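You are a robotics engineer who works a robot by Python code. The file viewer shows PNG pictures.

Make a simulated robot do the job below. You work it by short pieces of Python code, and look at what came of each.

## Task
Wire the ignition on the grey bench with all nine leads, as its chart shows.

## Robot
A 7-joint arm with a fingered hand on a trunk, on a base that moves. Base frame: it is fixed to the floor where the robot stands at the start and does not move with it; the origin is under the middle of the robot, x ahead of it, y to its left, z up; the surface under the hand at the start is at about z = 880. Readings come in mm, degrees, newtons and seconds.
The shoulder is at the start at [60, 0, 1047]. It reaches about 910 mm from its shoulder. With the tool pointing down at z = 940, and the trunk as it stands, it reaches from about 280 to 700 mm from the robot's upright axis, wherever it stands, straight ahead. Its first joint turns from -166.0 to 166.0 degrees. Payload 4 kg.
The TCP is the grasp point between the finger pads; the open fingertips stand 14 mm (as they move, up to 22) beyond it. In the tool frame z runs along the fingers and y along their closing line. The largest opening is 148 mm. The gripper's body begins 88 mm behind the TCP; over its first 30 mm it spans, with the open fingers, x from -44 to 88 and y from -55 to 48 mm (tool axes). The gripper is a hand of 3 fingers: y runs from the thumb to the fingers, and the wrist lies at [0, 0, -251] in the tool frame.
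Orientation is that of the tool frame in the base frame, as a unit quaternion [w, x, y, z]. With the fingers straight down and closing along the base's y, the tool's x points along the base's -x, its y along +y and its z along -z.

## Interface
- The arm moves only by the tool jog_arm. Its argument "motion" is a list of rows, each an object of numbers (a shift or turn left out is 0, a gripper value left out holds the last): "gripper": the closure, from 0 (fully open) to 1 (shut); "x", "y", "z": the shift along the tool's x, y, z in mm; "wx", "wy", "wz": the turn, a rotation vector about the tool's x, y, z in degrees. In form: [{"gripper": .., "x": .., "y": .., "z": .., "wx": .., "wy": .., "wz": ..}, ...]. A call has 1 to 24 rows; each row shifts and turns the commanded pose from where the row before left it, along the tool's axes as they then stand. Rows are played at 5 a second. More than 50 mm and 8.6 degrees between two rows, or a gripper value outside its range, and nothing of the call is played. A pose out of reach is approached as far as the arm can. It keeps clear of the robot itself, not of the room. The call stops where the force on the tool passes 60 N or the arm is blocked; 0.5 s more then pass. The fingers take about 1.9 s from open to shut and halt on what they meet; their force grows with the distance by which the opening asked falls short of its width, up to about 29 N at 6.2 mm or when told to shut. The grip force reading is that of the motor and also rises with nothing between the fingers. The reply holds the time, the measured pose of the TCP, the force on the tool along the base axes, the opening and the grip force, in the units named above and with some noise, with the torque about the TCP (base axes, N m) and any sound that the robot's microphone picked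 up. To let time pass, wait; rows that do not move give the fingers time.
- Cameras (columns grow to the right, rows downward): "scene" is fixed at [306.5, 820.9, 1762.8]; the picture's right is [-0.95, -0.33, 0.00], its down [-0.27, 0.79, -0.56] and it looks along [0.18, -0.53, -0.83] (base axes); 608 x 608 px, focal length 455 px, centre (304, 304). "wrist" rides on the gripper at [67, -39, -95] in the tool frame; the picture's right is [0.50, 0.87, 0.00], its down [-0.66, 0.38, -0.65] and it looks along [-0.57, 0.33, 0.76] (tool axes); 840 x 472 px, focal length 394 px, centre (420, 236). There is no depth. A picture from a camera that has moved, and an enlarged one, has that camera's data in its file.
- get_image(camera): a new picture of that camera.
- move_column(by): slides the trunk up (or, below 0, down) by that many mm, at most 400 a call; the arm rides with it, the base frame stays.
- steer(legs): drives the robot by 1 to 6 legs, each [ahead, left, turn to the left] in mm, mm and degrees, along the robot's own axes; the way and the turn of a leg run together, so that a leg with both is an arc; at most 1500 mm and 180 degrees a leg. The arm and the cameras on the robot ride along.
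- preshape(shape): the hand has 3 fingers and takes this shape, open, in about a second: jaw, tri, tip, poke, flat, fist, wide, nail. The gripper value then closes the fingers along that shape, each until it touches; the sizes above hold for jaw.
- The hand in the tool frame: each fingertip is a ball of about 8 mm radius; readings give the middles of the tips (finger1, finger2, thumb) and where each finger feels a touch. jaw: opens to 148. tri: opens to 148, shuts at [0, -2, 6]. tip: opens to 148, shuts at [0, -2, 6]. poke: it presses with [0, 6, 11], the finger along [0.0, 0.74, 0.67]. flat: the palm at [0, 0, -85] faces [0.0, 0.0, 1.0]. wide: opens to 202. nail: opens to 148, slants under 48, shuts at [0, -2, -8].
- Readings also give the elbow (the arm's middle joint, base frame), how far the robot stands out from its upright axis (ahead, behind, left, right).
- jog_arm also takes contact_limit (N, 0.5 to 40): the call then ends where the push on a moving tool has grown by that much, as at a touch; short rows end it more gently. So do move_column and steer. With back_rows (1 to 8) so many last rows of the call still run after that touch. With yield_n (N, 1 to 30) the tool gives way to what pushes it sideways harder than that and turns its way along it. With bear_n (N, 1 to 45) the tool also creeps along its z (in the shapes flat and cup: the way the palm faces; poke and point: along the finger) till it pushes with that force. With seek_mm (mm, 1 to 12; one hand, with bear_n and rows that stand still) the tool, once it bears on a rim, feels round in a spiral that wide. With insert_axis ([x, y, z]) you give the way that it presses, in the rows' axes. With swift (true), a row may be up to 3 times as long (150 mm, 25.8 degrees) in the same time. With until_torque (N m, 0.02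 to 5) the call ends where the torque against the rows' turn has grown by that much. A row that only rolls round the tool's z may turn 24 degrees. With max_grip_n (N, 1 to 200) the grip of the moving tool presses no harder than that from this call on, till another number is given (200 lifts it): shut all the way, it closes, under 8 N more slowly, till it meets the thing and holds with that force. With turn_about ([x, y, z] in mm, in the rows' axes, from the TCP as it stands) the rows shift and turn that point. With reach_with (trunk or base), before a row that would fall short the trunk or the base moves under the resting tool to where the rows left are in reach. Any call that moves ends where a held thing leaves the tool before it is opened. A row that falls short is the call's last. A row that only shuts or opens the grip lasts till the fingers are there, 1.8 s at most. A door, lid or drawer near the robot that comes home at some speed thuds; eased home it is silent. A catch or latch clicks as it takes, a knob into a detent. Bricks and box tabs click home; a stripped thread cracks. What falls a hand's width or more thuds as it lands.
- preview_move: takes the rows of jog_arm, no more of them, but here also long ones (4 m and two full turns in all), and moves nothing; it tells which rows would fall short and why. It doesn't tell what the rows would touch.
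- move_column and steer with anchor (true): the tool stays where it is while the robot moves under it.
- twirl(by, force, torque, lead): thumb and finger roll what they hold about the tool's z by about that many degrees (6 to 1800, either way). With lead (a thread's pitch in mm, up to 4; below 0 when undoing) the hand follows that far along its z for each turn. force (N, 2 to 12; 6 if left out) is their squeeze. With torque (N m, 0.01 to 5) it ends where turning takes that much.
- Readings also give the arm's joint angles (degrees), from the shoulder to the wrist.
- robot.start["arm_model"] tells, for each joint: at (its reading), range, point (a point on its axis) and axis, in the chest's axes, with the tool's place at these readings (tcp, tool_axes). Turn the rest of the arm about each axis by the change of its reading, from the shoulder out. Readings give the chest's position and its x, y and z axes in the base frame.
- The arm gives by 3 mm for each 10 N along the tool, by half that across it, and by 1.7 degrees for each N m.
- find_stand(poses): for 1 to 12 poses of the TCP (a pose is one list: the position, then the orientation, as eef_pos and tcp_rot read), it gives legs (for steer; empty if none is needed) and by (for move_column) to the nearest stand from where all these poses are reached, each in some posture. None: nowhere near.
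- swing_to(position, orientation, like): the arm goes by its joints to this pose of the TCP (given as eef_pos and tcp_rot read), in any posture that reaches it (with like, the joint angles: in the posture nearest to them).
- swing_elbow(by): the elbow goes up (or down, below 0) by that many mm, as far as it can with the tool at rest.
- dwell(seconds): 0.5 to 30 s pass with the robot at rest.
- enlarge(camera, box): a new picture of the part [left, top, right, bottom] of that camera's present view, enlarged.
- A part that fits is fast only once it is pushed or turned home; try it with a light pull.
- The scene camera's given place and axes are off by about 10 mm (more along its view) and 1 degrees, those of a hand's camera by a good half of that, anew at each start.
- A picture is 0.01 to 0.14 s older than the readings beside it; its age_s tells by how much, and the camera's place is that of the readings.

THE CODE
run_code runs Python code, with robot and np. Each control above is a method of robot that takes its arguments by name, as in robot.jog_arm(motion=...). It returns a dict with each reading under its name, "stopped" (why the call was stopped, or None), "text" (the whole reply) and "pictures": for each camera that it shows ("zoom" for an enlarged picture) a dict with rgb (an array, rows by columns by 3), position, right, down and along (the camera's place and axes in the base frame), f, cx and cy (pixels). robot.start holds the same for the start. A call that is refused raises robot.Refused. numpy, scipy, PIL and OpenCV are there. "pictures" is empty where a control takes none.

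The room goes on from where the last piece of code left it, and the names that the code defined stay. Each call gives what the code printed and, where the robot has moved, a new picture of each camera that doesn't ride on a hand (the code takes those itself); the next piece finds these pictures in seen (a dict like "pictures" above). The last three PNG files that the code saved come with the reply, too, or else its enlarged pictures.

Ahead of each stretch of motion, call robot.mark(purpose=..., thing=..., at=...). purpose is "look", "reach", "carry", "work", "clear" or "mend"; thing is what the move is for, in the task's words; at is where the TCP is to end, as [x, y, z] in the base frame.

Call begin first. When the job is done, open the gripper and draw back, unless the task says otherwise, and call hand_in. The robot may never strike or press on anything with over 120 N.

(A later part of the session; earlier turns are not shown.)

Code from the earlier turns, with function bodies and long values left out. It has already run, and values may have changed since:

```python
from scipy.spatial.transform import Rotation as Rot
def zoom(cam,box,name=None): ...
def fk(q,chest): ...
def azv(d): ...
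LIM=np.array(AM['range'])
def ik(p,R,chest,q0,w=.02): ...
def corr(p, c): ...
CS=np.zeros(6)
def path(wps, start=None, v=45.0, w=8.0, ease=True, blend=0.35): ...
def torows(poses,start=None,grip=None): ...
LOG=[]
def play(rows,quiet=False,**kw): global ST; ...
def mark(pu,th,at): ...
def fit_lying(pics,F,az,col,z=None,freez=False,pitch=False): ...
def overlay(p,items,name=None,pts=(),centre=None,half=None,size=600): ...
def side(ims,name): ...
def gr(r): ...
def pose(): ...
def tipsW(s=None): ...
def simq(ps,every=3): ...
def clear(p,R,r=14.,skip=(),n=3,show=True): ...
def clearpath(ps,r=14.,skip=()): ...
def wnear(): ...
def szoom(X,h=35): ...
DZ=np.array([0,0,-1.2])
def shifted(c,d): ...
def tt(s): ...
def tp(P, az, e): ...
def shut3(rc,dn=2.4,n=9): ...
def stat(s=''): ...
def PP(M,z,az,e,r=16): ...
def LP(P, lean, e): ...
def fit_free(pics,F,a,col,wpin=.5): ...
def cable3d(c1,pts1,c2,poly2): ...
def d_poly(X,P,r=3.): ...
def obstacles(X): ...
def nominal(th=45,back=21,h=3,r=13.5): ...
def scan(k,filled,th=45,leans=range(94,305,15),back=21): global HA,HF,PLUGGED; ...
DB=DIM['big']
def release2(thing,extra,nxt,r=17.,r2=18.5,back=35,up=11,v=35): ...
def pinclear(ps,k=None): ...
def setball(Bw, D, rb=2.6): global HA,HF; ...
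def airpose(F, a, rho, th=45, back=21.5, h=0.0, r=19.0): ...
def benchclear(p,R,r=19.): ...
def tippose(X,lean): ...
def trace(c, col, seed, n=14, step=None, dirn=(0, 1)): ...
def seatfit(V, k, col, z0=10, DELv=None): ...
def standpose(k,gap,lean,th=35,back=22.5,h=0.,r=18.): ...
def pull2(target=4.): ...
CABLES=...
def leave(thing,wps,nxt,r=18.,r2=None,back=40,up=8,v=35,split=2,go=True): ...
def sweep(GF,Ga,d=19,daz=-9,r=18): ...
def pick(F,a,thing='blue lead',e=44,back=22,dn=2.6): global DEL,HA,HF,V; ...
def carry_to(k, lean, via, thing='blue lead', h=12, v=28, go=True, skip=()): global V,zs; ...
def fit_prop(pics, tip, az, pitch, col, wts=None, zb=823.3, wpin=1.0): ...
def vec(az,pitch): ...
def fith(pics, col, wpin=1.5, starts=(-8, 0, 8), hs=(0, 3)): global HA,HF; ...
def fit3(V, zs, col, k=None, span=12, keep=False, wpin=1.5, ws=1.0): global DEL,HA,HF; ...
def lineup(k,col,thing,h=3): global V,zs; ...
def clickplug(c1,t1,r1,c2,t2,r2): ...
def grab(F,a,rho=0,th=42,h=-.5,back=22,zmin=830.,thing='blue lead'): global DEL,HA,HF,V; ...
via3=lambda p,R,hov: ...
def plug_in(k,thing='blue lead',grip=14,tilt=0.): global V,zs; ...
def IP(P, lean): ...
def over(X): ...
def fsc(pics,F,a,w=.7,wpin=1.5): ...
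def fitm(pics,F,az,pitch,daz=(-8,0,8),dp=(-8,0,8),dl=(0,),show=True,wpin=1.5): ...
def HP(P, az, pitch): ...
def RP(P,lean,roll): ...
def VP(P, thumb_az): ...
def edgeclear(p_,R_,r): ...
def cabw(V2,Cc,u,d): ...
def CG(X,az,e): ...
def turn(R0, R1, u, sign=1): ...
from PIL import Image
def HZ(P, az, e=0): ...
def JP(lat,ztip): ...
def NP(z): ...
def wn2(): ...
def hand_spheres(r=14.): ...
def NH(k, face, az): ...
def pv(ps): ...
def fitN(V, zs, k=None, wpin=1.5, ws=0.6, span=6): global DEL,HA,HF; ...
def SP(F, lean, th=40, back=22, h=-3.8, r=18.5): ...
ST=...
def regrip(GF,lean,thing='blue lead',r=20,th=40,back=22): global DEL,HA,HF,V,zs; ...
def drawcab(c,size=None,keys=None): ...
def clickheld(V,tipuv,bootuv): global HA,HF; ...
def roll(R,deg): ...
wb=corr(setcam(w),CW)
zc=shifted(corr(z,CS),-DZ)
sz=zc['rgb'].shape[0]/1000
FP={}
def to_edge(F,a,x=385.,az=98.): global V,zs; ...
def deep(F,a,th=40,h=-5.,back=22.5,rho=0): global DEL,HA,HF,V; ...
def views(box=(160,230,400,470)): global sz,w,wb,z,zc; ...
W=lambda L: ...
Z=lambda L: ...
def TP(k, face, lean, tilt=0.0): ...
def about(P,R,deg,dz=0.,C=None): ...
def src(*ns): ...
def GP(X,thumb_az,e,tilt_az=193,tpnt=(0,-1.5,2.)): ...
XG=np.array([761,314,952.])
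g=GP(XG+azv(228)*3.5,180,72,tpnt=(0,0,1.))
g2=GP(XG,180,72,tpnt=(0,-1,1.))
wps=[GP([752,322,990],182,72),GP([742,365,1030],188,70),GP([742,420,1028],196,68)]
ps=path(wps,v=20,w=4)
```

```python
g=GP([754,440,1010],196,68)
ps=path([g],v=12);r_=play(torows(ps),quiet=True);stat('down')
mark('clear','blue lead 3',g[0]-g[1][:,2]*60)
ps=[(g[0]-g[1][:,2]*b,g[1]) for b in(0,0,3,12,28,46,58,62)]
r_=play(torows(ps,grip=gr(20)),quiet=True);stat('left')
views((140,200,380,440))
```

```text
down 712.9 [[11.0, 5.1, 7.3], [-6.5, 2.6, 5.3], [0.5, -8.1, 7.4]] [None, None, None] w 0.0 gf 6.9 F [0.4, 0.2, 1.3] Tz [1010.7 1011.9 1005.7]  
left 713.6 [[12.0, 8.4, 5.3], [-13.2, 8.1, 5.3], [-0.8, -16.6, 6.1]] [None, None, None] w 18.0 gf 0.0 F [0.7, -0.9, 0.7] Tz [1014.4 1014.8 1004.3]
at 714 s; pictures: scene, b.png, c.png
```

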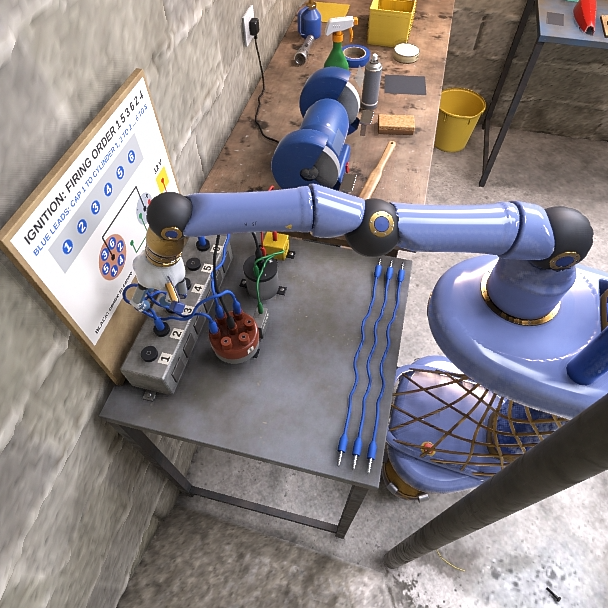

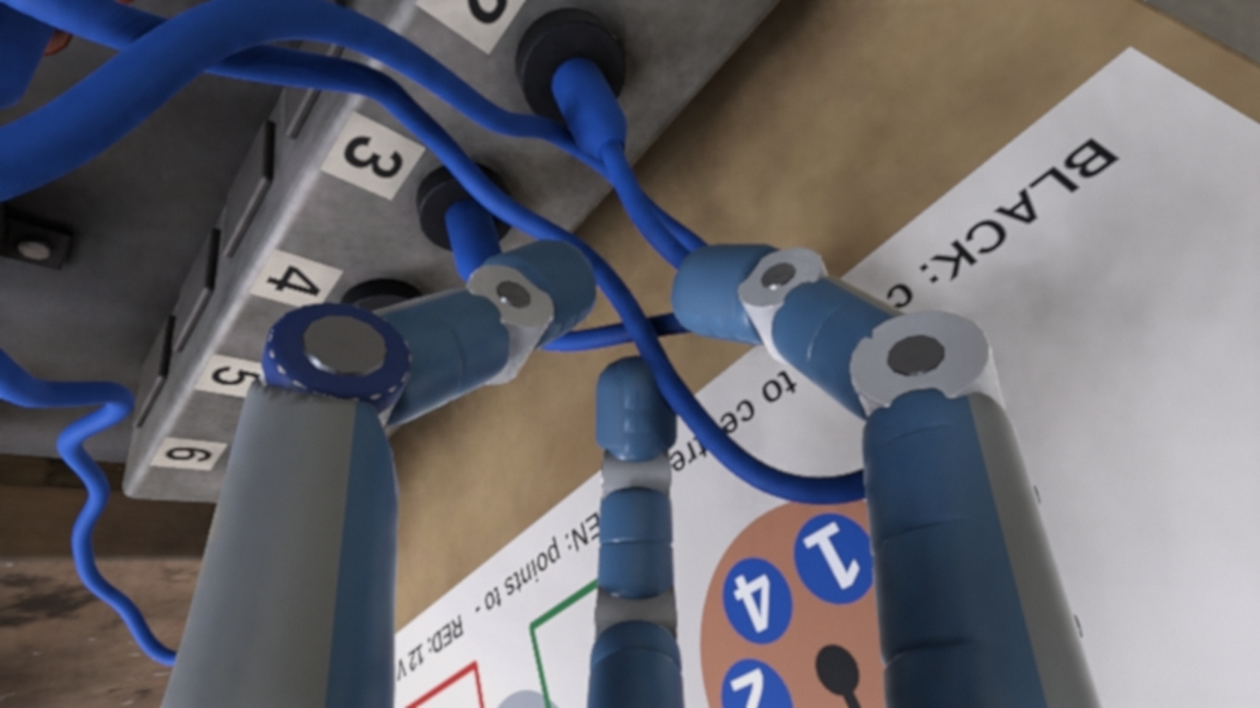

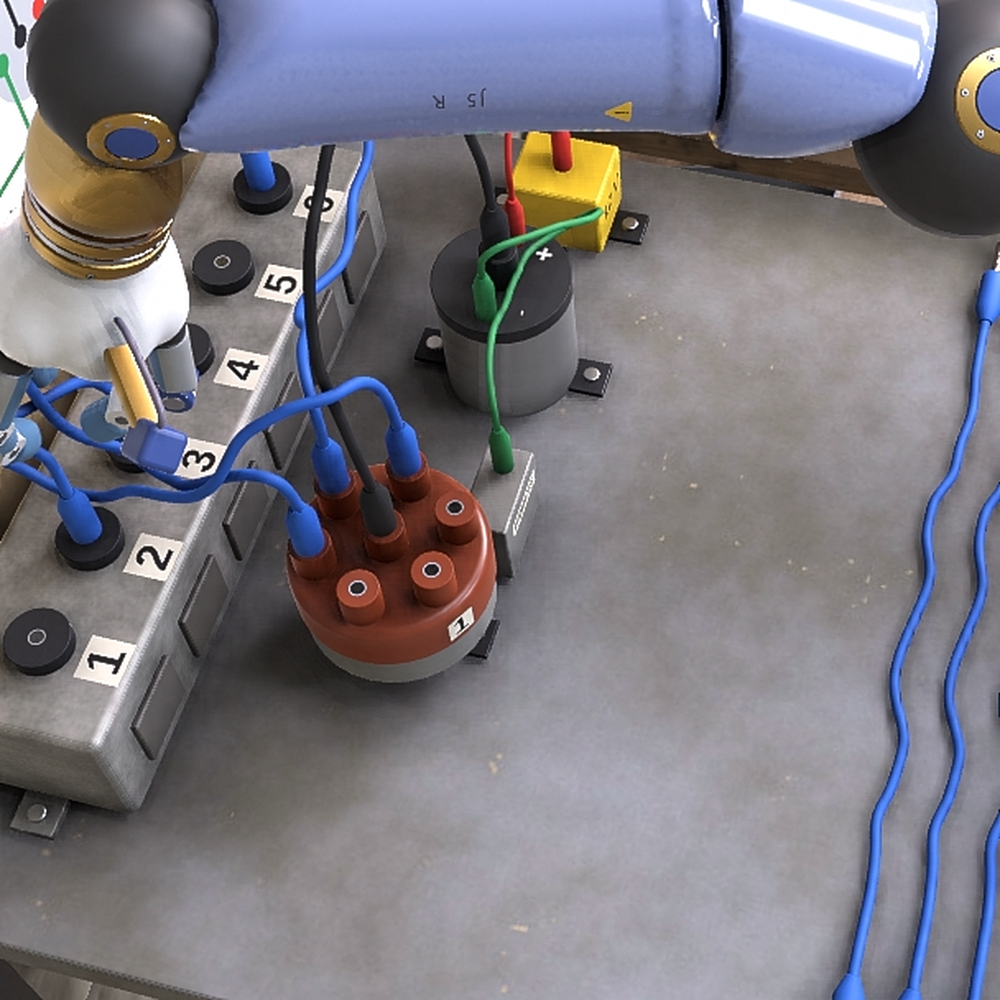

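```python
print(ST['text']);print(pose()[0],g[0])
```

```text
clock: 713.6
eef_pos: [752.4, 435.7, 1015.5]
tcp_rot: [0.126, 0.589, 0.784, 0.15]
force: [0.7, -0.9, 0.7]
moment: [-0.03, 0.01, 0.02]
gripper_width: 18.0
finger_force: 0.0
shape: jaw
fingertips: [[12.0, 8.4, 5.3], [-13.2, 8.1, 5.3], [-0.8, -16.6, 6.1]]
joint angles: [-16.7, 77.8, 55.5, 12.5, 120.6, -73.0, -168.7]
elbow: [360.5, 294.7, 1199.1]
out of reach, approached as far as the arm can: row 1 (row 1: the arm is stretched; short by 7.0 mm and 0.0 degrees)
joints allow a turn about the tool's z of: [340.0, 0.0]
trunk travel left (down, up): [-583.0, 7.0]
robot x, y, heading: [-11.3, 168.2, -0.2]
stands out: [797.0, 298.0, 340.0, 289.0]
chest position: [-11.7, 171.1, 1147.5]
chest axes: [[1.0, -0.0033, -0.0002], [0.0033, 1.0, 0.0001], [0.0002, -0.0001, 1.0]]
[ 752.3  434.8 1016.3] [ 754.6  440.2 1012.4]
at 714 s; pictures: none, as the robot has not moved
```

```python
p,R=pose()
ps=[(p-R[:,2]*b+np.array([-1,-.6,0])*min(b,12)*.5,R) for b in(2,7,16,32,48,58,62)]
r_=play(torows(ps,grip=gr(24)),quiet=True);stat('left');print(pose()[0])
views((140,200,380,440))
```

```text
left 715.6 [[20.1, 10.7, 5.4], [-20.4, 11.7, 5.7], [-0.8, -24.0, 5.6]] [None, None, None] w 31.3 gf 0.1 F [0.3, -1.3, 0.2] Tz [1071.8 1072.8 1058.8]  
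[ 723.4  427.1 1073.1]
at 716 s; pictures: scene, b.png, c.png
```

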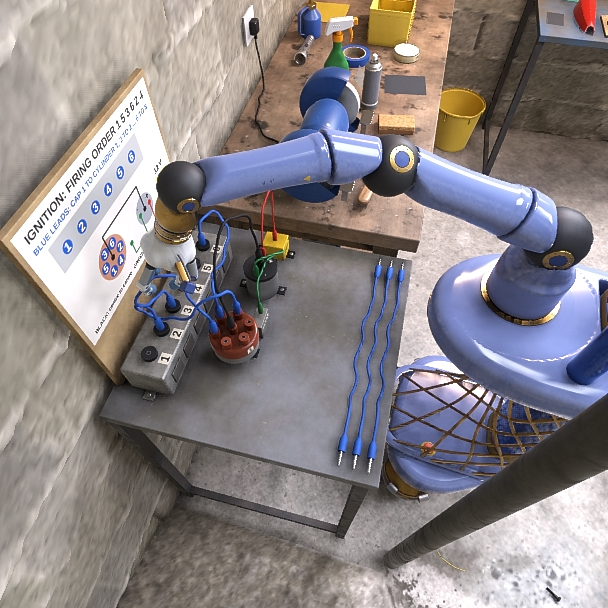

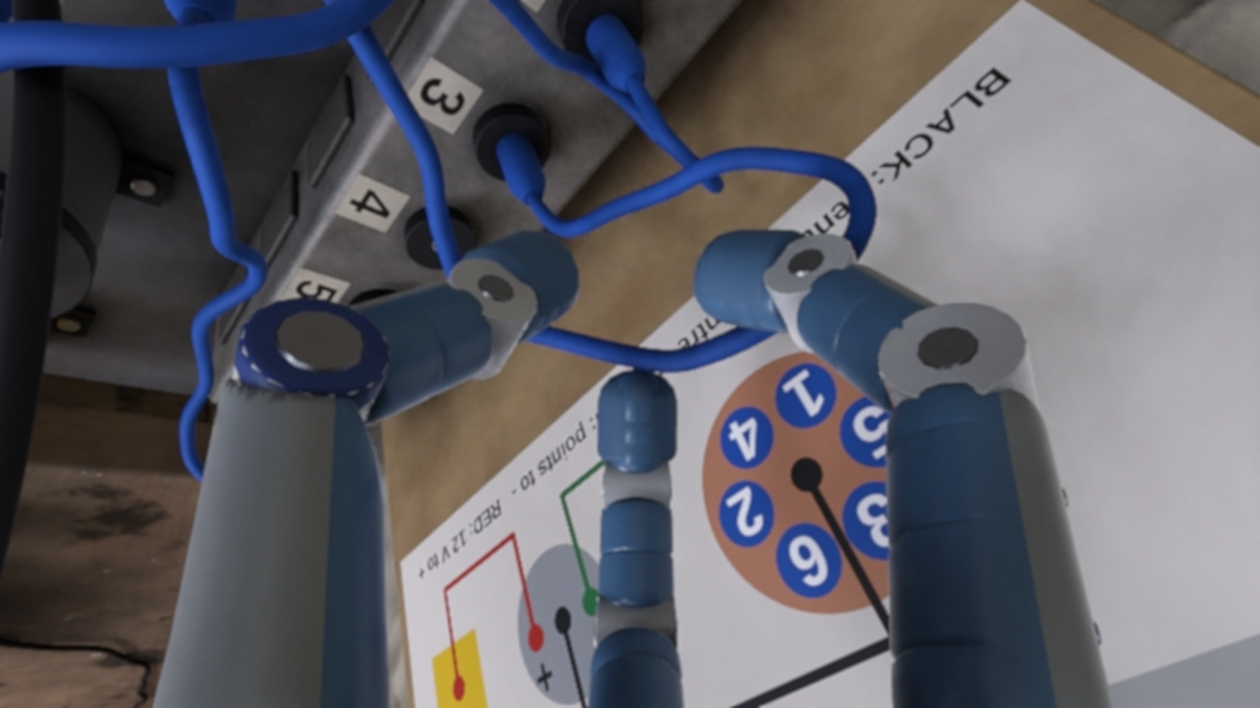

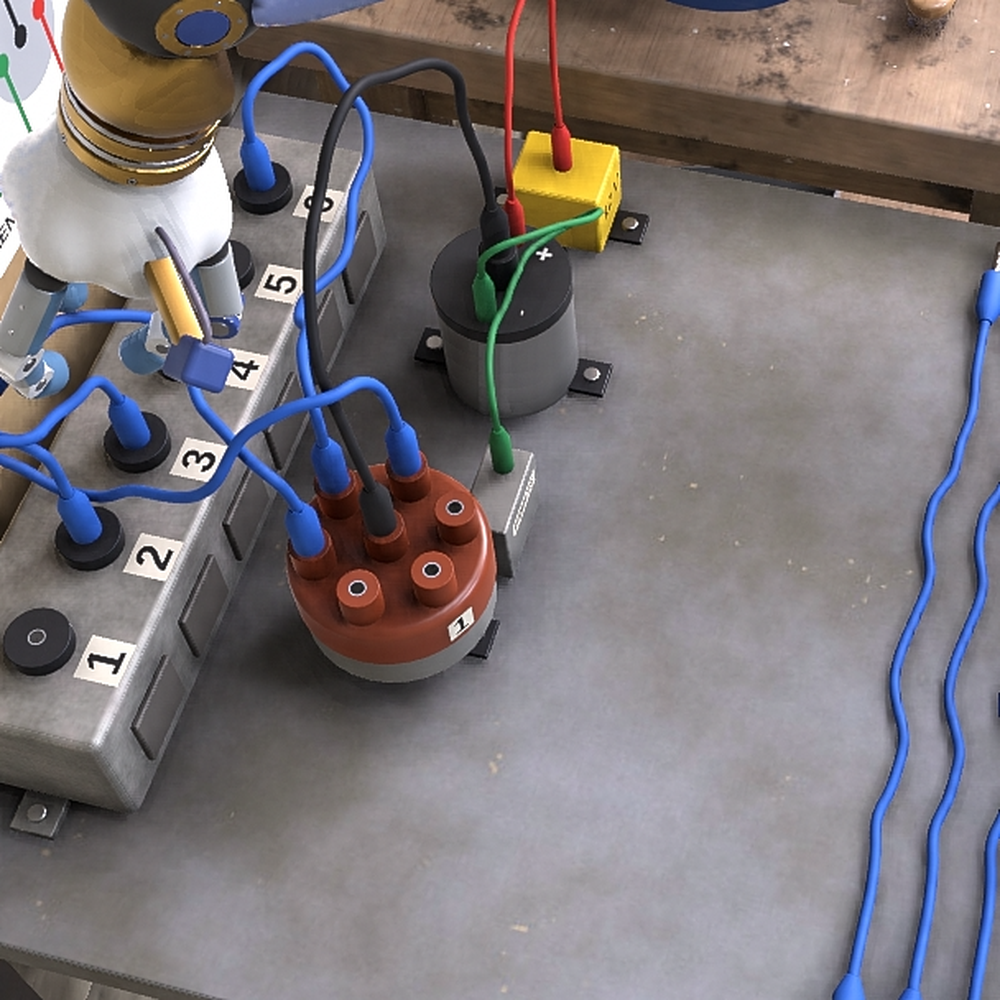

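```python
zc2=shifted(corr(zoom('scene',[110,230,270,390]),CS),-DZ);Image.fromarray(zc2['rgb']).resize((1000,1000),Image.LANCZOS).save('c.png')
P3=cable3d(wb,W([(360,40),(400,100),(428,160),(440,225),(450,265)]),zc,Z([(295,505),(260,470),(232,442),(205,412),(192,388),(188,360),(170,325)]))
P3b=cable3d(wb,W([(535,337),(600,350),(670,362),(720,350)]),zc,Z([(170,322),(150,318),(100,316),(60,322),(30,340),(0,385)]))
P3c=cable3d(wb,W([(535,205),(565,230),(640,200),(700,170),(760,158),(830,168)]),zc,Z([(120,398),(100,383),(70,405),(40,433),(0,440),(-20,425)]))
```

```text
[ 627.5  477.6 1148.4] 0.0
[ 627.2  477.9 1148.9] 0.0
[ 682.4  419.  1028.3] 0.0
[ 634.1  470.4 1136.1] 0.0
[ 629.4  475.5 1144.8] 0.0
[ 726.9  397.8 1045.9] 0.0
[ 736.7  409.7 1056. ] 0.0
[ 737.8  426.2 1072.2] 0.1
[ 741.6  437.7 1075.6] 0.1
[758.4 391.6 958.9] 0.0
[752.4 404.  990.1] 0.5
[ 694.4  453.8 1072. ] 0.0
[ 752.6  454.1 1014.8] 0.0
[ 730.1  470.8 1049.1] 0.1
[ 744.9  480.7 1052.2] 0.0
at 716 s; pictures: c.png
```

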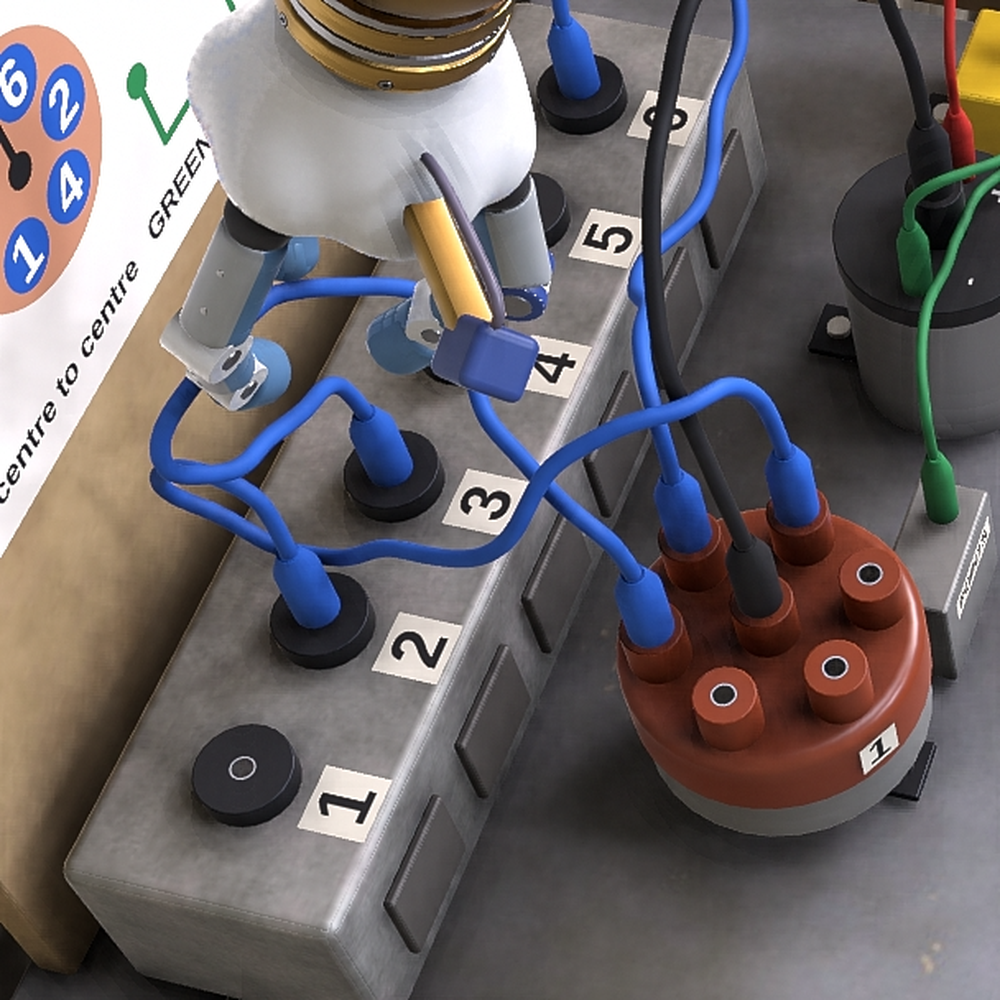

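```python
CABLES['blue3']=[[642,425,962],[649,424,988],[672,415,990],[705,398,985],[728,375,985],[760,368,1003],[790,385,1020],[797,420,1018],[785,448,1008],[765,440,1003],[752,404,990],[759,391,955]]
GF,Ga=FP[3];az=np.degrees(np.arctan2(Ga[1],Ga[0]));print(GF,az)
gh=PP(GF-Ga*22,850,az,58,18)
ch=np.array(ST['chest position']);q0=np.array(ST['joint angles']);print(q0,LIM.T)
q1,e=ik(*gh,ch,np.array([-48,54,-22,115,104,57,23.]));print(q1.round(),e)
gm=tp([430,540,1010],70,48);qm,e=ik(*gm,ch,np.array([-35,40,-10,105,110,40,-10.]));print(qm.round(),e)
for qt in(q1,qm):
    ps=[fk(q0+(qt-q0)*u,ch)[:2] for u in np.linspace(0,1,13)]
    for p_,R_ in ps: print(p_.round(),R_[:,2].round(2),end=' ');clear(p_,R_,20,n=2)
    print()
```

```text
[317.6 558.2 828.3] 94.11453438191478
[  -4.9   64.5   58.2   40.1  120.1  -70.9 -156.8] [[-164.  -84. -147.    2. -164. -115. -172.]
 [ 164.  118.  147.  147.  164.  115.  172.]]
[-60.  44. -23. 124. 104.  40.  33.] 0.004153651491002257
[ 12.  36.  55. 121. 134.  -3.   3.] 0.030900553593417566
[ 723.  430. 1073.] [ 0.4  0.1 -0.9] [(35.0, 'cable black', 'thumb-mid'), (41.6, 'cable blue2', 'thumb-mid')]
[ 714.  485. 1054.] [ 0.5  0.1 -0.9] [(39.9, 'cable blue2', 'thumb-tip'), (59.2, 'cable blue3', 'f2-tip')]
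[ 696.  536. 1031.] [ 0.5  0.1 -0.8] [(65.9, 'cable blue2', 'f2-tip'), (81.0, 'cable blue3', 'f2-tip')]
[ 671.  579. 1006.] [ 0.6  0.2 -0.8] [(70.8, 'cable blue2', 'f2-mid'), (92.6, 'block', 'thumb-tip')]
[639. 612. 977.] [ 0.6  0.2 -0.8] [(87.2, 'block', 'f2-tip'), (95.9, 'cable blue2', 'f2-mid')]
[602. 634. 948.] [ 0.5  0.3 -0.8] [(100.4, 'block', 'f2-tip'), (119.7, 'tcap5', 'f2-mid')]
[562. 645. 920.] [ 0.5  0.4 -0.8] [(124.1, 'cap', 'f2-mid'), (127.4, 'tcap5', 'f2-mid')]
[521. 644. 895.] [ 0.4  0.4 -0.8] [(135.3, 'cap', 'f2-mid'), (145.4, 'tcap5', 'f2-mid')]
[480. 634. 874.] [ 0.3  0.5 -0.8] [(153.5, 'cap', 'f2-mid'), (161.7, 'tcap1', 'f2-palm')]
[439. 616. 860.] [ 0.2  0.5 -0.8] [(171.2, 'cap', 'f1-palm'), (175.0, 'tcap1', 'palm')]
[398. 593. 852.] [ 0.1  0.5 -0.8] [(170.1, 'cap', 'f1-palm'), (173.5, 'tcap1', 'f1-palm')]
[358. 567. 852.] [ 0.1  0.5 -0.9] [(176.6, 'cap', 'f1-mid'), (181.7, 'tcap1', 'f1-palm')]
[319. 541. 860.] [-0.   0.5 -0.8] [(183.9, 'tcap1', 'cam'), (184.5, 'cap', 'cam')]

[ 723.  430. 1073.] [ 0.4  0.1 -0.9] [(35.0, 'cable black', 'thumb-mid'), (41.6, 'cable blue2', 'thumb-mid')]
[ 715.  454. 1077.] [ 0.4  0.1 -0.9] [(40.5, 'cable blue2', 'thumb-mid'), (53.0, 'cable black', 'thumb-mid')]
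[ 703.  476. 1079.] [ 0.4  0.2 -0.9] [(54.3, 'cable blue2', 'thumb-mid'), (75.1, 'cable black', 'thumb-mid')]
[ 687.  497. 1079.] [ 0.4  0.3 -0.9] [(65.4, 'cable blue2', 'f2-tip'), (75.2, 'cable black', 'f2-mid')]
[ 667.  514. 1077.] [ 0.4  0.3 -0.8] [(54.3, 'cable blue2', 'f2-mid'), (68.2, 'cable black', 'f2-mid')]
[ 644.  530. 1073.] [ 0.4  0.4 -0.8] [(46.4, 'cable blue2', 'f2-mid'), (67.8, 'cable black', 'f2-mid')]
[ 619.  541. 1067.] [ 0.4  0.4 -0.8] [(56.9, 'cable blue2', 'f2-mid'), (77.4, 'cable black', 'f2-mid')]
[ 591.  550. 1059.] [ 0.4  0.5 -0.8] [(82.3, 'cable blue2', 'f2-mid'), (98.6, 'cable black', 'f2-mid')]
[ 561.  555. 1050.] [ 0.4  0.5 -0.8] [(109.2, 'cable blue2', 'f1-mid'), (125.3, 'cable black', 'f2-mid')]
[ 529.  556. 1040.] [ 0.3  0.5 -0.8] [(108.3, 'cable blue2', 'f1-mid'), (127.1, 'cable black', 'f1-mid')]
[ 497.  554. 1030.] [ 0.3  0.6 -0.8] [(117.9, 'cable blue2', 'f1-mid'), (131.3, 'cable black', 'f1-mid')]
[ 464.  548. 1020.] [ 0.3  0.6 -0.8] [(139.4, 'cable blue2', 'f1-mid'), (142.3, 'tcap1', 'f1-mid')]
[ 430.  540. 1010.] [ 0.2  0.6 -0.7] [(146.0, 'cable blue2', 'cam'), (146.0, 'tcap1', 'f1-mid')]
at 716 s; pictures: none, as the robot has not moved
```

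```python
gs=PP(GF-Ga*22+azv(az-90)*6,892,az,58,18);qs,e=ik(*gs,ch,q1)
def quat(R): x,y,z_,w_=Rot.from_matrix(R).as_quat();return [float(w_),float(x),float(y),float(z_)]
mark('reach','blue lead (for cap 4 to cylinder 4)',gh[0])
r_=robot.swing_to(position=[float(v) for v in gs[0]],orientation=quat(gs[1]),like=[float(v) for v in qs]);ST=r_;LOG.append({a:b for a,b in r_.items() if a!='pictures'});stat('swung');print(ST['joint angles'],pose()[0],ST['chest position'])
if not r_['stopped']:
    r_=play(torows(path([gh],v=16),grip=gr(18)),quiet=True);stat('hover')
    V=wnear();F,a=fit_lying([V],GF,az,'blue',z=828.3);overlay(V,[(F,a,DB)],centre=F,half=50).save('a.png')
    views((140,200,420,480))
```

```text
swung 719.4 [[20.3, 11.7, 6.1], [-20.9, 12.7, 6.3], [-0.8, -24.0, 5.6]] [None, None, None] w 32.5 gf 0.1 F [0.8, -0.3, 0.6] Tz [890.5 889.8 909.9]  
[-59.0, 36.8, -22.1, 124.4, 93.3, 37.5, 42.6] [324.8 541.9 901.9] [-10.7, 172.5, 1146.6]
hover 720.9 [[14.8, 7.8, 4.7], [-14.4, 7.7, 4.2], [-0.4, -16.6, 6.3]] [None, None, None] w 19.7 gf 0.2 F [0.1, -0.6, -0.3] Tz [849.9 850.4 861.5]  
blue face [318.9 558.6 828.3] az 93.2 pitch 0.0 score 0.41
at 721 s; pictures: scene, a.png, b.png, c.png
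```

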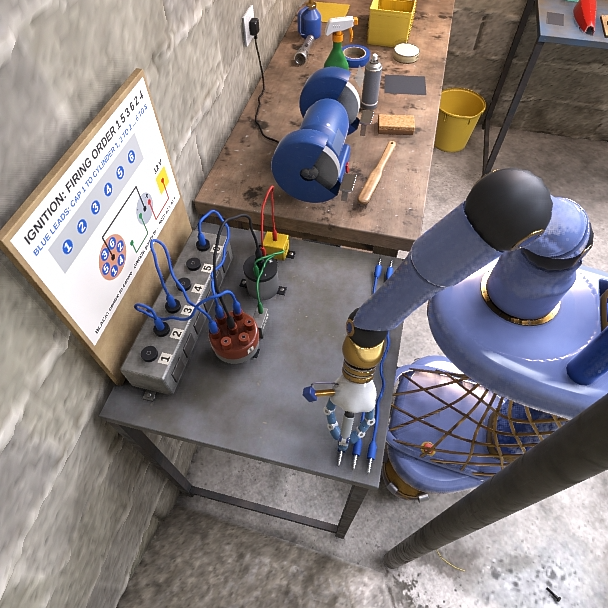

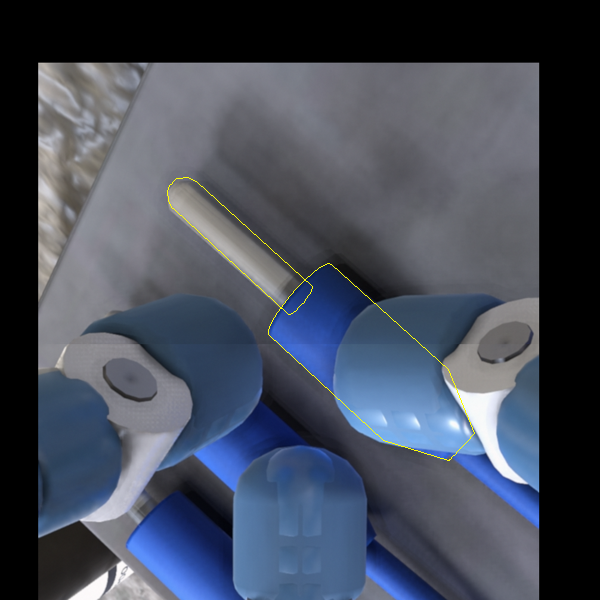

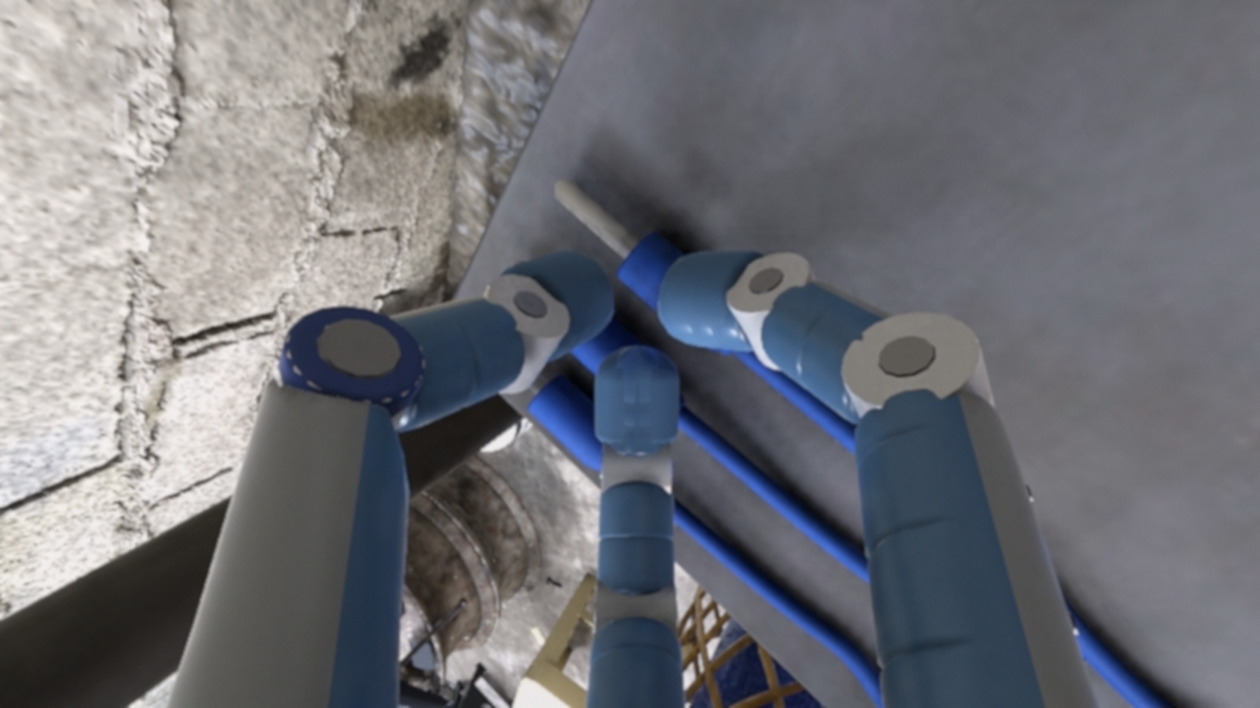

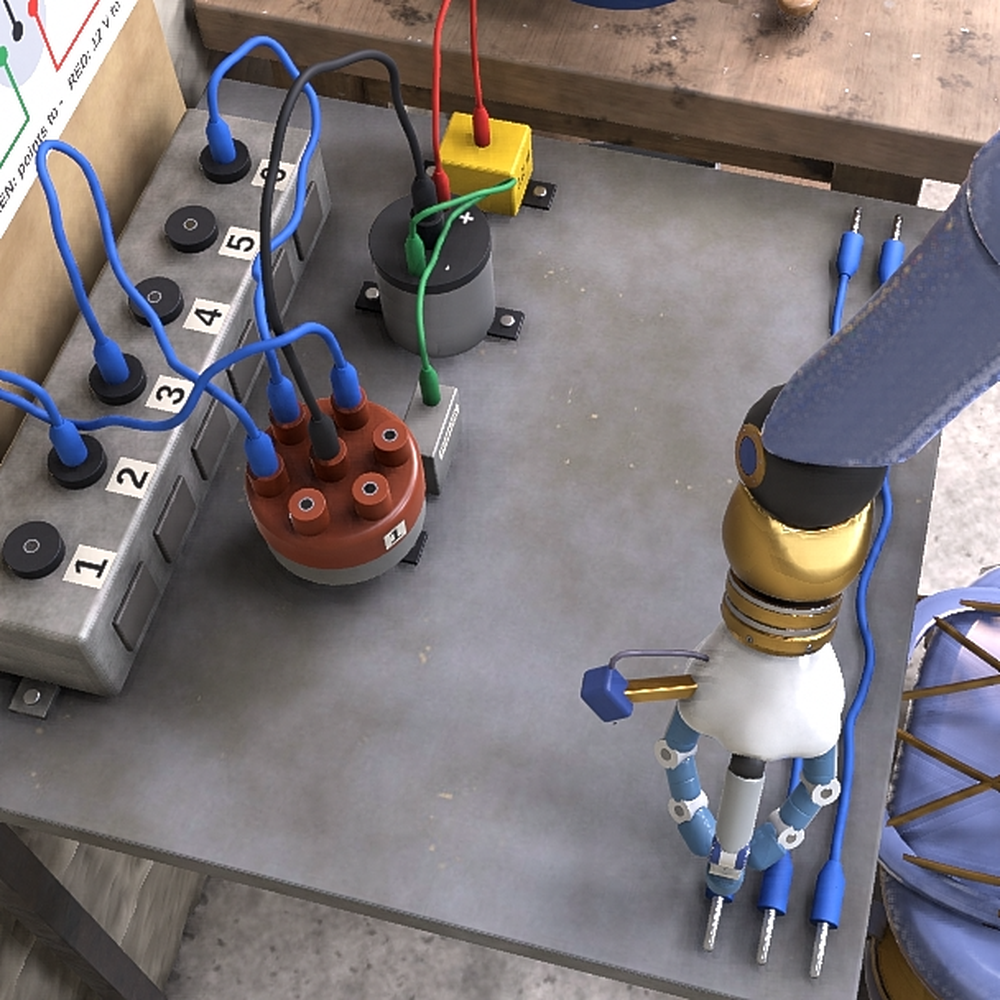

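```python
zloop=zc;szl=sz
GF,Ga=F,a
F,a=sweep(GF,Ga,d=17)
```

```text
swept 723.2 [[14.8, 10.0, 5.6], [-15.0, 8.8, 6.8], [0.1, -18.7, 6.2]] [None, [-10.9, 11.1, 9.0], None] w 19.7 gf 0.1 F [-1.8, -0.2, 1.2] Tz [834.3 834.2 854. ]  
blue face [337.7 560.  827.8] az 81.9 pitch 6.2 score 1.1 tip [342.  589.5 831. ]
pinch behind face 21.2 lateral -3.7
at 723 s; pictures: scene, a.png
```

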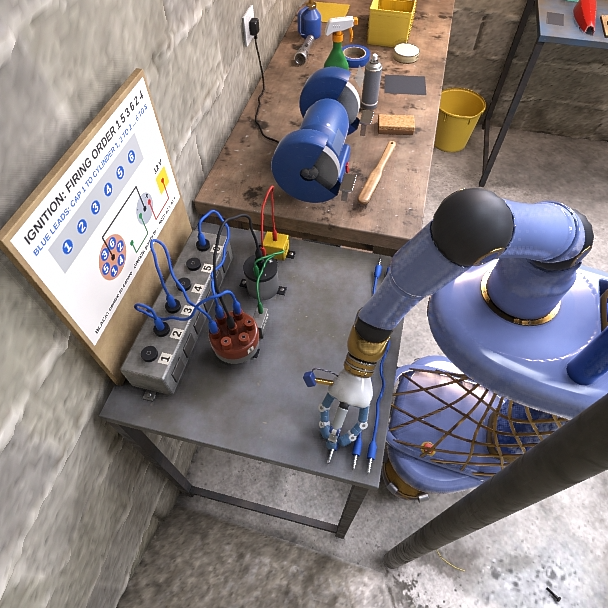

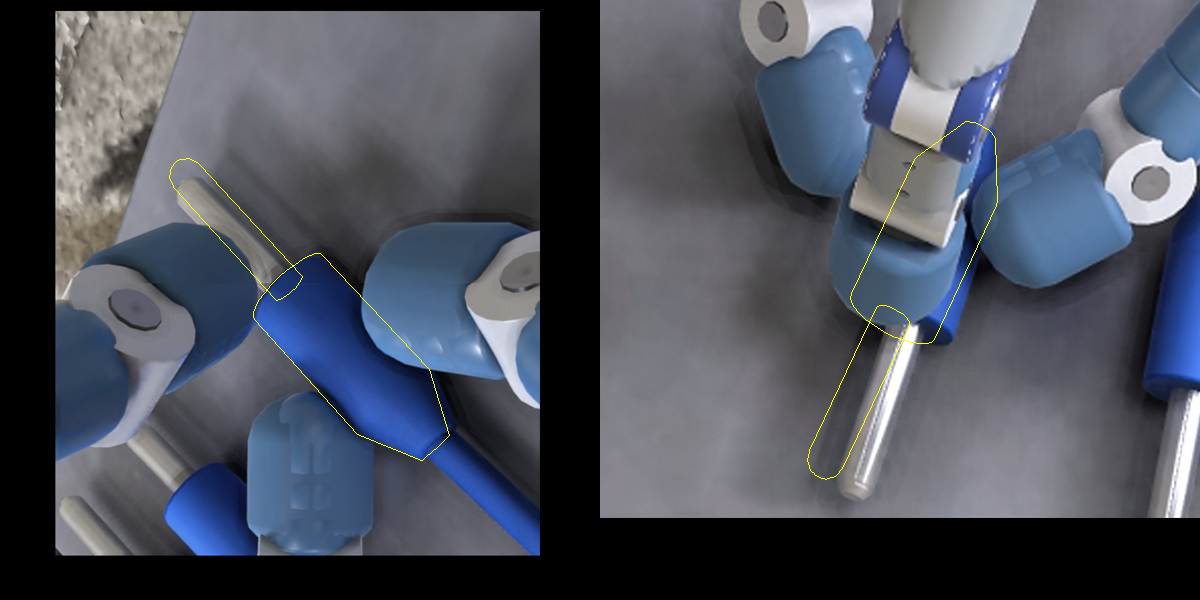

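```python
V=wnear();T=tipsW();Mp=(T[0]+T[1])/2;zs=szoom(Mp,28)
F,a=fit_lying([V],F,85,'blue',z=828.3)
side([overlay(q,[(F,a,DB)],centre=F-a*3,half=50) for q in(V,shifted(zs,-DZ))],'a.png');print('pinch behind face',round((F-Mp)@a,1),'lateral',round(np.cross(a,Mp-F)[2],1))
import linecache
ks=sorted([k_ for k_ in linecache.cache if k_.startswith('code')],key=lambda s:int(s[4:]))
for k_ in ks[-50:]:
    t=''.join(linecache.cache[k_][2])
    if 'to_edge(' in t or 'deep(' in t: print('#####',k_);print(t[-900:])
```

```text
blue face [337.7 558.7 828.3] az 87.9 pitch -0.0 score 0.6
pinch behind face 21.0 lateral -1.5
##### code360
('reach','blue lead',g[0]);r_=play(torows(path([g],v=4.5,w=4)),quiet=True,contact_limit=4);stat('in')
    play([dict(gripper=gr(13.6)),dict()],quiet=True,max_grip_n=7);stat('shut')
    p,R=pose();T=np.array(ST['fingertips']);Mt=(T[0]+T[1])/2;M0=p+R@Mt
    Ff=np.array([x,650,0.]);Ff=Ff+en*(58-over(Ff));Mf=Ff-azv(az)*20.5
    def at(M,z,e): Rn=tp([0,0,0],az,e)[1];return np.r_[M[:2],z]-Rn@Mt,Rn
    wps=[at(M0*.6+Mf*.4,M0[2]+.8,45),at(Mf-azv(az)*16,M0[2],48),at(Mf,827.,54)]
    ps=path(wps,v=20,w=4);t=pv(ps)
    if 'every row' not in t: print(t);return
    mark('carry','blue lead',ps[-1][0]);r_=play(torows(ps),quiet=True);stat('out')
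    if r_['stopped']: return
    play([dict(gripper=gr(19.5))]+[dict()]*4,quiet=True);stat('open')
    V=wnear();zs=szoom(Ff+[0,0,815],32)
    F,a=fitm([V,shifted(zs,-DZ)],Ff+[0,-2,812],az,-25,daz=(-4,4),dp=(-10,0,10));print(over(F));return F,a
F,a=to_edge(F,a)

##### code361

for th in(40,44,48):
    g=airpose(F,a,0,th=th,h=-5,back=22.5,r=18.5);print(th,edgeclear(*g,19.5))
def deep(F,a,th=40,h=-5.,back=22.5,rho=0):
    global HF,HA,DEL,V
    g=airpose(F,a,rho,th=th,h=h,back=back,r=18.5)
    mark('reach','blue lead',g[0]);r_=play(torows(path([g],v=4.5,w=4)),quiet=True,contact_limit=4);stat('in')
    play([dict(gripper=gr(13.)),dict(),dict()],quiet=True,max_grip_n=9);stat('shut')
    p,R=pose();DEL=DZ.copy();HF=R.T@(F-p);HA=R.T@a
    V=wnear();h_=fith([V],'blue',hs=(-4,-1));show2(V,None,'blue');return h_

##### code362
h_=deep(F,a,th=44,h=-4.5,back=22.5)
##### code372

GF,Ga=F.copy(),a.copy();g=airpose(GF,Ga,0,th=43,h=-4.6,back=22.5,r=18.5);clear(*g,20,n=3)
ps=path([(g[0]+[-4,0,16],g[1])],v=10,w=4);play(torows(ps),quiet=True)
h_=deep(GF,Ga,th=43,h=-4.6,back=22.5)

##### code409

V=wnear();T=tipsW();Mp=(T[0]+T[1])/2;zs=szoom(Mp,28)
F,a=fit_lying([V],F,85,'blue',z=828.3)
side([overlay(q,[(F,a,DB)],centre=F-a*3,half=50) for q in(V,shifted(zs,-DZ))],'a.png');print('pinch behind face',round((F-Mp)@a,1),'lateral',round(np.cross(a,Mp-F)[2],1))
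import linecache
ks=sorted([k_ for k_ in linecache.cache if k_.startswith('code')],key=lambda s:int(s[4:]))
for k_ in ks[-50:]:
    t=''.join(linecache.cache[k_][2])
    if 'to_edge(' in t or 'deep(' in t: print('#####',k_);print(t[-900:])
at 723 s; pictures: a.png
```

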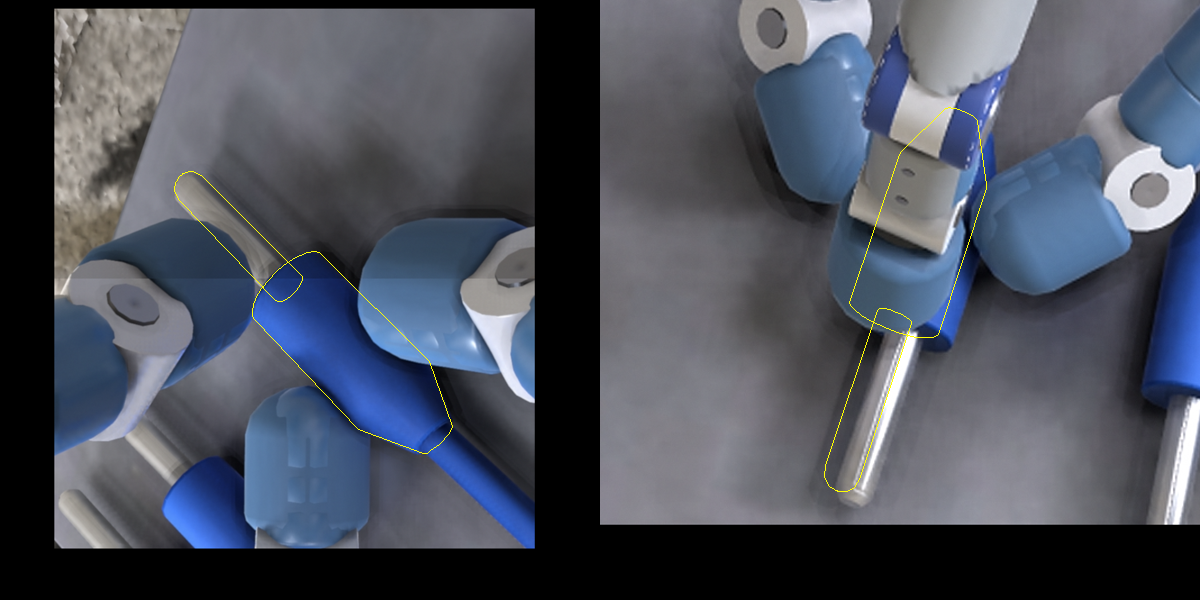

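```python
F,a=to_edge(F,a,x=365.)
for th in(40,44,48):
    g=airpose(F,a,0,th=th,h=-4.5,back=22.5,r=18.5);print(th,edgeclear(*g,19.5))
```

```text
in 724.0 [[14.8, 10.0, 5.6], [-15.0, 8.8, 6.8], [0.1, -18.7, 6.2]] [None, None, None] w 19.6 gf 0.1 F [0.5, 0.0, -0.5] Tz [831.2 831.3 851.6]  
shut 725.1 [[12.8, 5.2, 4.1], [-12.9, 5.2, 4.9], [-1.0, -9.0, 2.7]] [[8.0, 5.0, 4.8], [-7.6, 6.0, 5.6], [0.6, -4.2, 8.5]] w 15.5 gf 7.0 F [0.4, -1.0, 0.1] Tz [835.8 835.3 847.1]  
out 727.3 [[12.8, 5.2, 4.1], [-12.9, 5.2, 4.9], [-1.0, -9.0, 2.7]] [[7.8, 5.7, 5.7], [-7.2, 5.3, 4.9], [-0.2, -4.2, 7.8]] w 15.4 gf 7.0 F [0.3, -0.1, -0.3] Tz [826.5 825.8 835.9]  
open 729.0 [[15.9, 9.6, 5.6], [-17.2, 9.1, 5.2], [0.2, -19.2, 6.0]] [None, None, None] w 22.6 gf 0.0 F [0.8, 0.0, 0.7] Tz [822.9 823.4 839.4]  
face [369.  668.1 809.1] az 89.3 pitch -16.5 tip [369.3 696.9 800.6] [1.8, 1.14, 0.96, 0.74, 0.74]
56.936527367885944
40 (0.7, 'f1-mid')
44 (2.7, 'f1-mid')
48 (4.3, 'f1-mid')
at 729 s; pictures: scene, a.png
```

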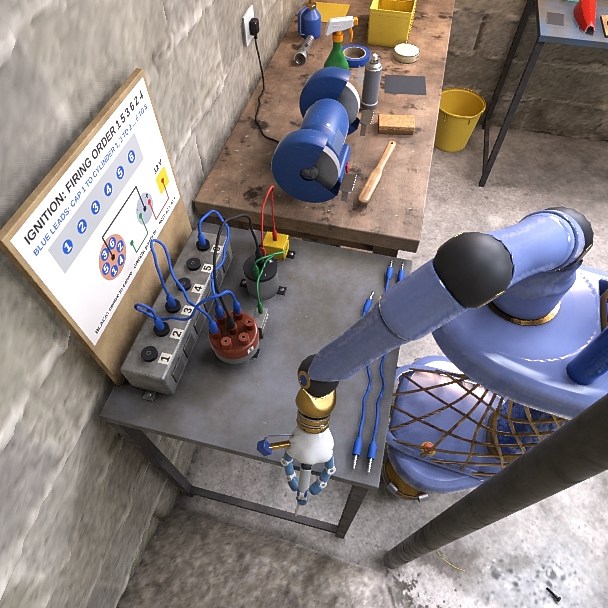

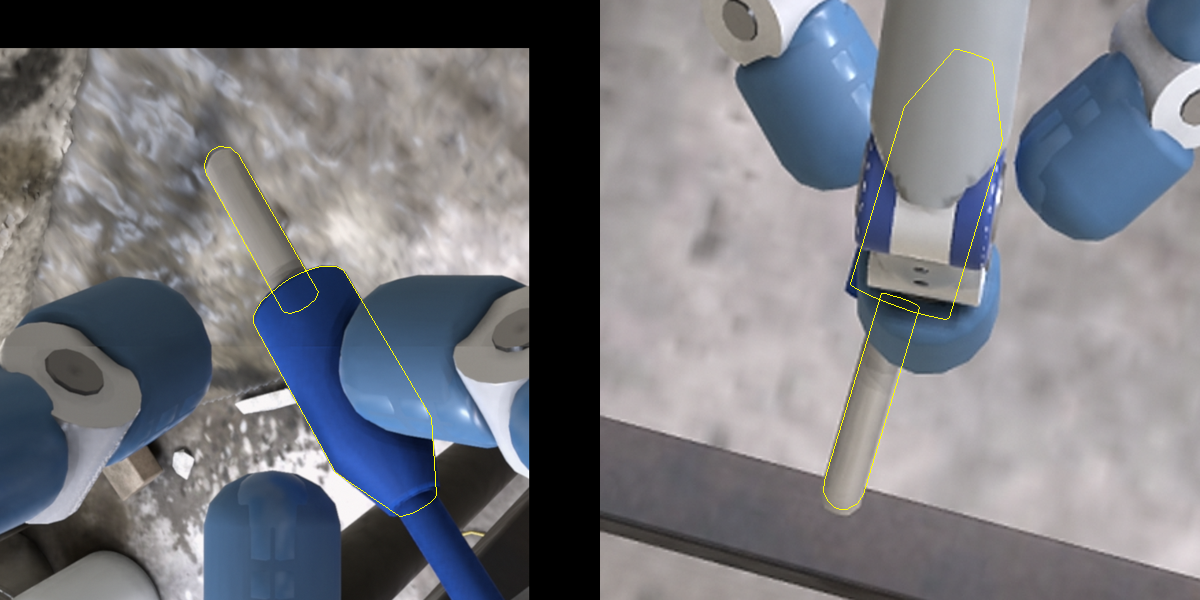

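```python
h_=deep(F,a,th=44,h=-4.5,back=22.5)
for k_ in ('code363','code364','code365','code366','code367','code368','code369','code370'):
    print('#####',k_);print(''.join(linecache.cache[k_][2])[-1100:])
```

```text
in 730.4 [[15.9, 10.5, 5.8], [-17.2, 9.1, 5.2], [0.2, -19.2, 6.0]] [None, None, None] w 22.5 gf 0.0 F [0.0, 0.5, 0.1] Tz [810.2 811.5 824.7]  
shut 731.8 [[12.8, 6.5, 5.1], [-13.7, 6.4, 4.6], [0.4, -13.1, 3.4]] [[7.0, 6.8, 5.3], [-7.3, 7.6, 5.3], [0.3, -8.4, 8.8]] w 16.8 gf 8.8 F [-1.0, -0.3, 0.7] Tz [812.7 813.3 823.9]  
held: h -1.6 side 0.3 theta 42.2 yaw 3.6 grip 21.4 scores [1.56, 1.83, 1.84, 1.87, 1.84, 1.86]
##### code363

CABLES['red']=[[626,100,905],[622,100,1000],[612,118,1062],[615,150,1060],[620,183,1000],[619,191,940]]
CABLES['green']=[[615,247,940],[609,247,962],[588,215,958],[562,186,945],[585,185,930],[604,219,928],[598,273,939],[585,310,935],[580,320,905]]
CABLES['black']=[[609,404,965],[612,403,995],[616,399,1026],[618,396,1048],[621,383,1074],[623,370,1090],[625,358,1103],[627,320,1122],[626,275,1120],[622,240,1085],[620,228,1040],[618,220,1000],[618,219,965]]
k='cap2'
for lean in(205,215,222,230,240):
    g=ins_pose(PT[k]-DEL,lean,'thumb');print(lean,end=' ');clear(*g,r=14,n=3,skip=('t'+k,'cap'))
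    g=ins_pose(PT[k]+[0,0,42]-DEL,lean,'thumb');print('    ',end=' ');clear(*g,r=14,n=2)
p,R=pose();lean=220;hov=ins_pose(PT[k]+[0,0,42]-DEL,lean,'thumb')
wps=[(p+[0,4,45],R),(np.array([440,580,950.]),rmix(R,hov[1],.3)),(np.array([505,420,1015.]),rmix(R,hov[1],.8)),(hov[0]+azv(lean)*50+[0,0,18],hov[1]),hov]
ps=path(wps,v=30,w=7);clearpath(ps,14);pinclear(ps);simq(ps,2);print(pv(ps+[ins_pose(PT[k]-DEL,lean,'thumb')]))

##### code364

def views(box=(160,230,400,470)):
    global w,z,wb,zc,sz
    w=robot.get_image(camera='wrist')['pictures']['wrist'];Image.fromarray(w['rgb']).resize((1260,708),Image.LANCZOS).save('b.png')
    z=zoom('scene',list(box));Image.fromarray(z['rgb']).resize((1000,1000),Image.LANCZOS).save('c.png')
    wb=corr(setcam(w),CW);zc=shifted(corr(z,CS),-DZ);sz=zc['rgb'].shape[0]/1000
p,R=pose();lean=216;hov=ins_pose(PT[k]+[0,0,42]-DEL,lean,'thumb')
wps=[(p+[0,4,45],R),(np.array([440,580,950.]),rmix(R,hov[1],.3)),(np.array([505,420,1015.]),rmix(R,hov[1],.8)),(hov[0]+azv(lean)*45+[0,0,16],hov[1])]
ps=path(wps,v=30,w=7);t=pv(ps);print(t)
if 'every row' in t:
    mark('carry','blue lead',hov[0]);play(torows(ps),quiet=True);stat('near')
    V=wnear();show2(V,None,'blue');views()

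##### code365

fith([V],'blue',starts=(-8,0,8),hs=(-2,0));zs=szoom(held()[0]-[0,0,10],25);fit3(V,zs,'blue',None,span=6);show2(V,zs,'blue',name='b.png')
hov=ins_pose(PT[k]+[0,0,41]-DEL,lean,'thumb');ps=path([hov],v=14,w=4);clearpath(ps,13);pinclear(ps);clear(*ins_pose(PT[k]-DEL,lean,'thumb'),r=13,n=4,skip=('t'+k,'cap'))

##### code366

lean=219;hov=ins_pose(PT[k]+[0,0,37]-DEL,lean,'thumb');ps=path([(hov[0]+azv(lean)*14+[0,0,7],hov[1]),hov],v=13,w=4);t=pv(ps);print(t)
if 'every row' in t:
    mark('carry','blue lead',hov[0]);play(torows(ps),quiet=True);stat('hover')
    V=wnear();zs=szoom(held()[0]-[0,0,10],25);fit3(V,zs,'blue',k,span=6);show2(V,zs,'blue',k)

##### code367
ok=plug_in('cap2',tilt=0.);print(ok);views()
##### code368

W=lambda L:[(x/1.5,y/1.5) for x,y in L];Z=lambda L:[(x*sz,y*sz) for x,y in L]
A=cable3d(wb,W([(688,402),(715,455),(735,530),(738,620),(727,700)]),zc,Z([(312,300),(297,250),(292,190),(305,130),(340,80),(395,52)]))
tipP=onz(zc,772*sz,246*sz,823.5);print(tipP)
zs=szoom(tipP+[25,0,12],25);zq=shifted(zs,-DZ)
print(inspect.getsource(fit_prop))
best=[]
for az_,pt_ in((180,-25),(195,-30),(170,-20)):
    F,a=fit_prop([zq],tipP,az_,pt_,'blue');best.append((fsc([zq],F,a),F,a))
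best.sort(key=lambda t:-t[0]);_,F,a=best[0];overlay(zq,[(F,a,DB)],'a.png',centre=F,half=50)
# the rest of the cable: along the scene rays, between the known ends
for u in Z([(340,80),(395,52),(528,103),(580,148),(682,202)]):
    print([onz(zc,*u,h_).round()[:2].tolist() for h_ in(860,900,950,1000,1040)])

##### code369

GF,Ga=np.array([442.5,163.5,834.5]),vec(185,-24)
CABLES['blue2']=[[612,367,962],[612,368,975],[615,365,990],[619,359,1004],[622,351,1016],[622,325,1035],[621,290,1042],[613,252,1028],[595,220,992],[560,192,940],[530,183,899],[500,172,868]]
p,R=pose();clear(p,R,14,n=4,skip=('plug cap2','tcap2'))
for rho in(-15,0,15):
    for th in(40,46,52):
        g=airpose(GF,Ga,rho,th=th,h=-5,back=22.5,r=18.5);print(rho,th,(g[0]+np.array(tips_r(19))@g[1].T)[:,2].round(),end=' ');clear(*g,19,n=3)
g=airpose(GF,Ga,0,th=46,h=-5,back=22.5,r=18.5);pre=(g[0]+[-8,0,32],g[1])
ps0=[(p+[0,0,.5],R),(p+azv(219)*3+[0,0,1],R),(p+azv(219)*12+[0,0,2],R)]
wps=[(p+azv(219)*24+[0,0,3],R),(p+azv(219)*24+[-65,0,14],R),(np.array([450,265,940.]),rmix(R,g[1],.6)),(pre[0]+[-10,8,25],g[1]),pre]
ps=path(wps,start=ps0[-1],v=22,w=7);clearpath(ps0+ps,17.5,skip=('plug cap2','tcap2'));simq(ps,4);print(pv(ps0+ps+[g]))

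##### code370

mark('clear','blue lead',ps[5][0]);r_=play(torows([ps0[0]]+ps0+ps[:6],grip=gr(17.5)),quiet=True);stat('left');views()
at 732 s; pictures: scene, a.png
```

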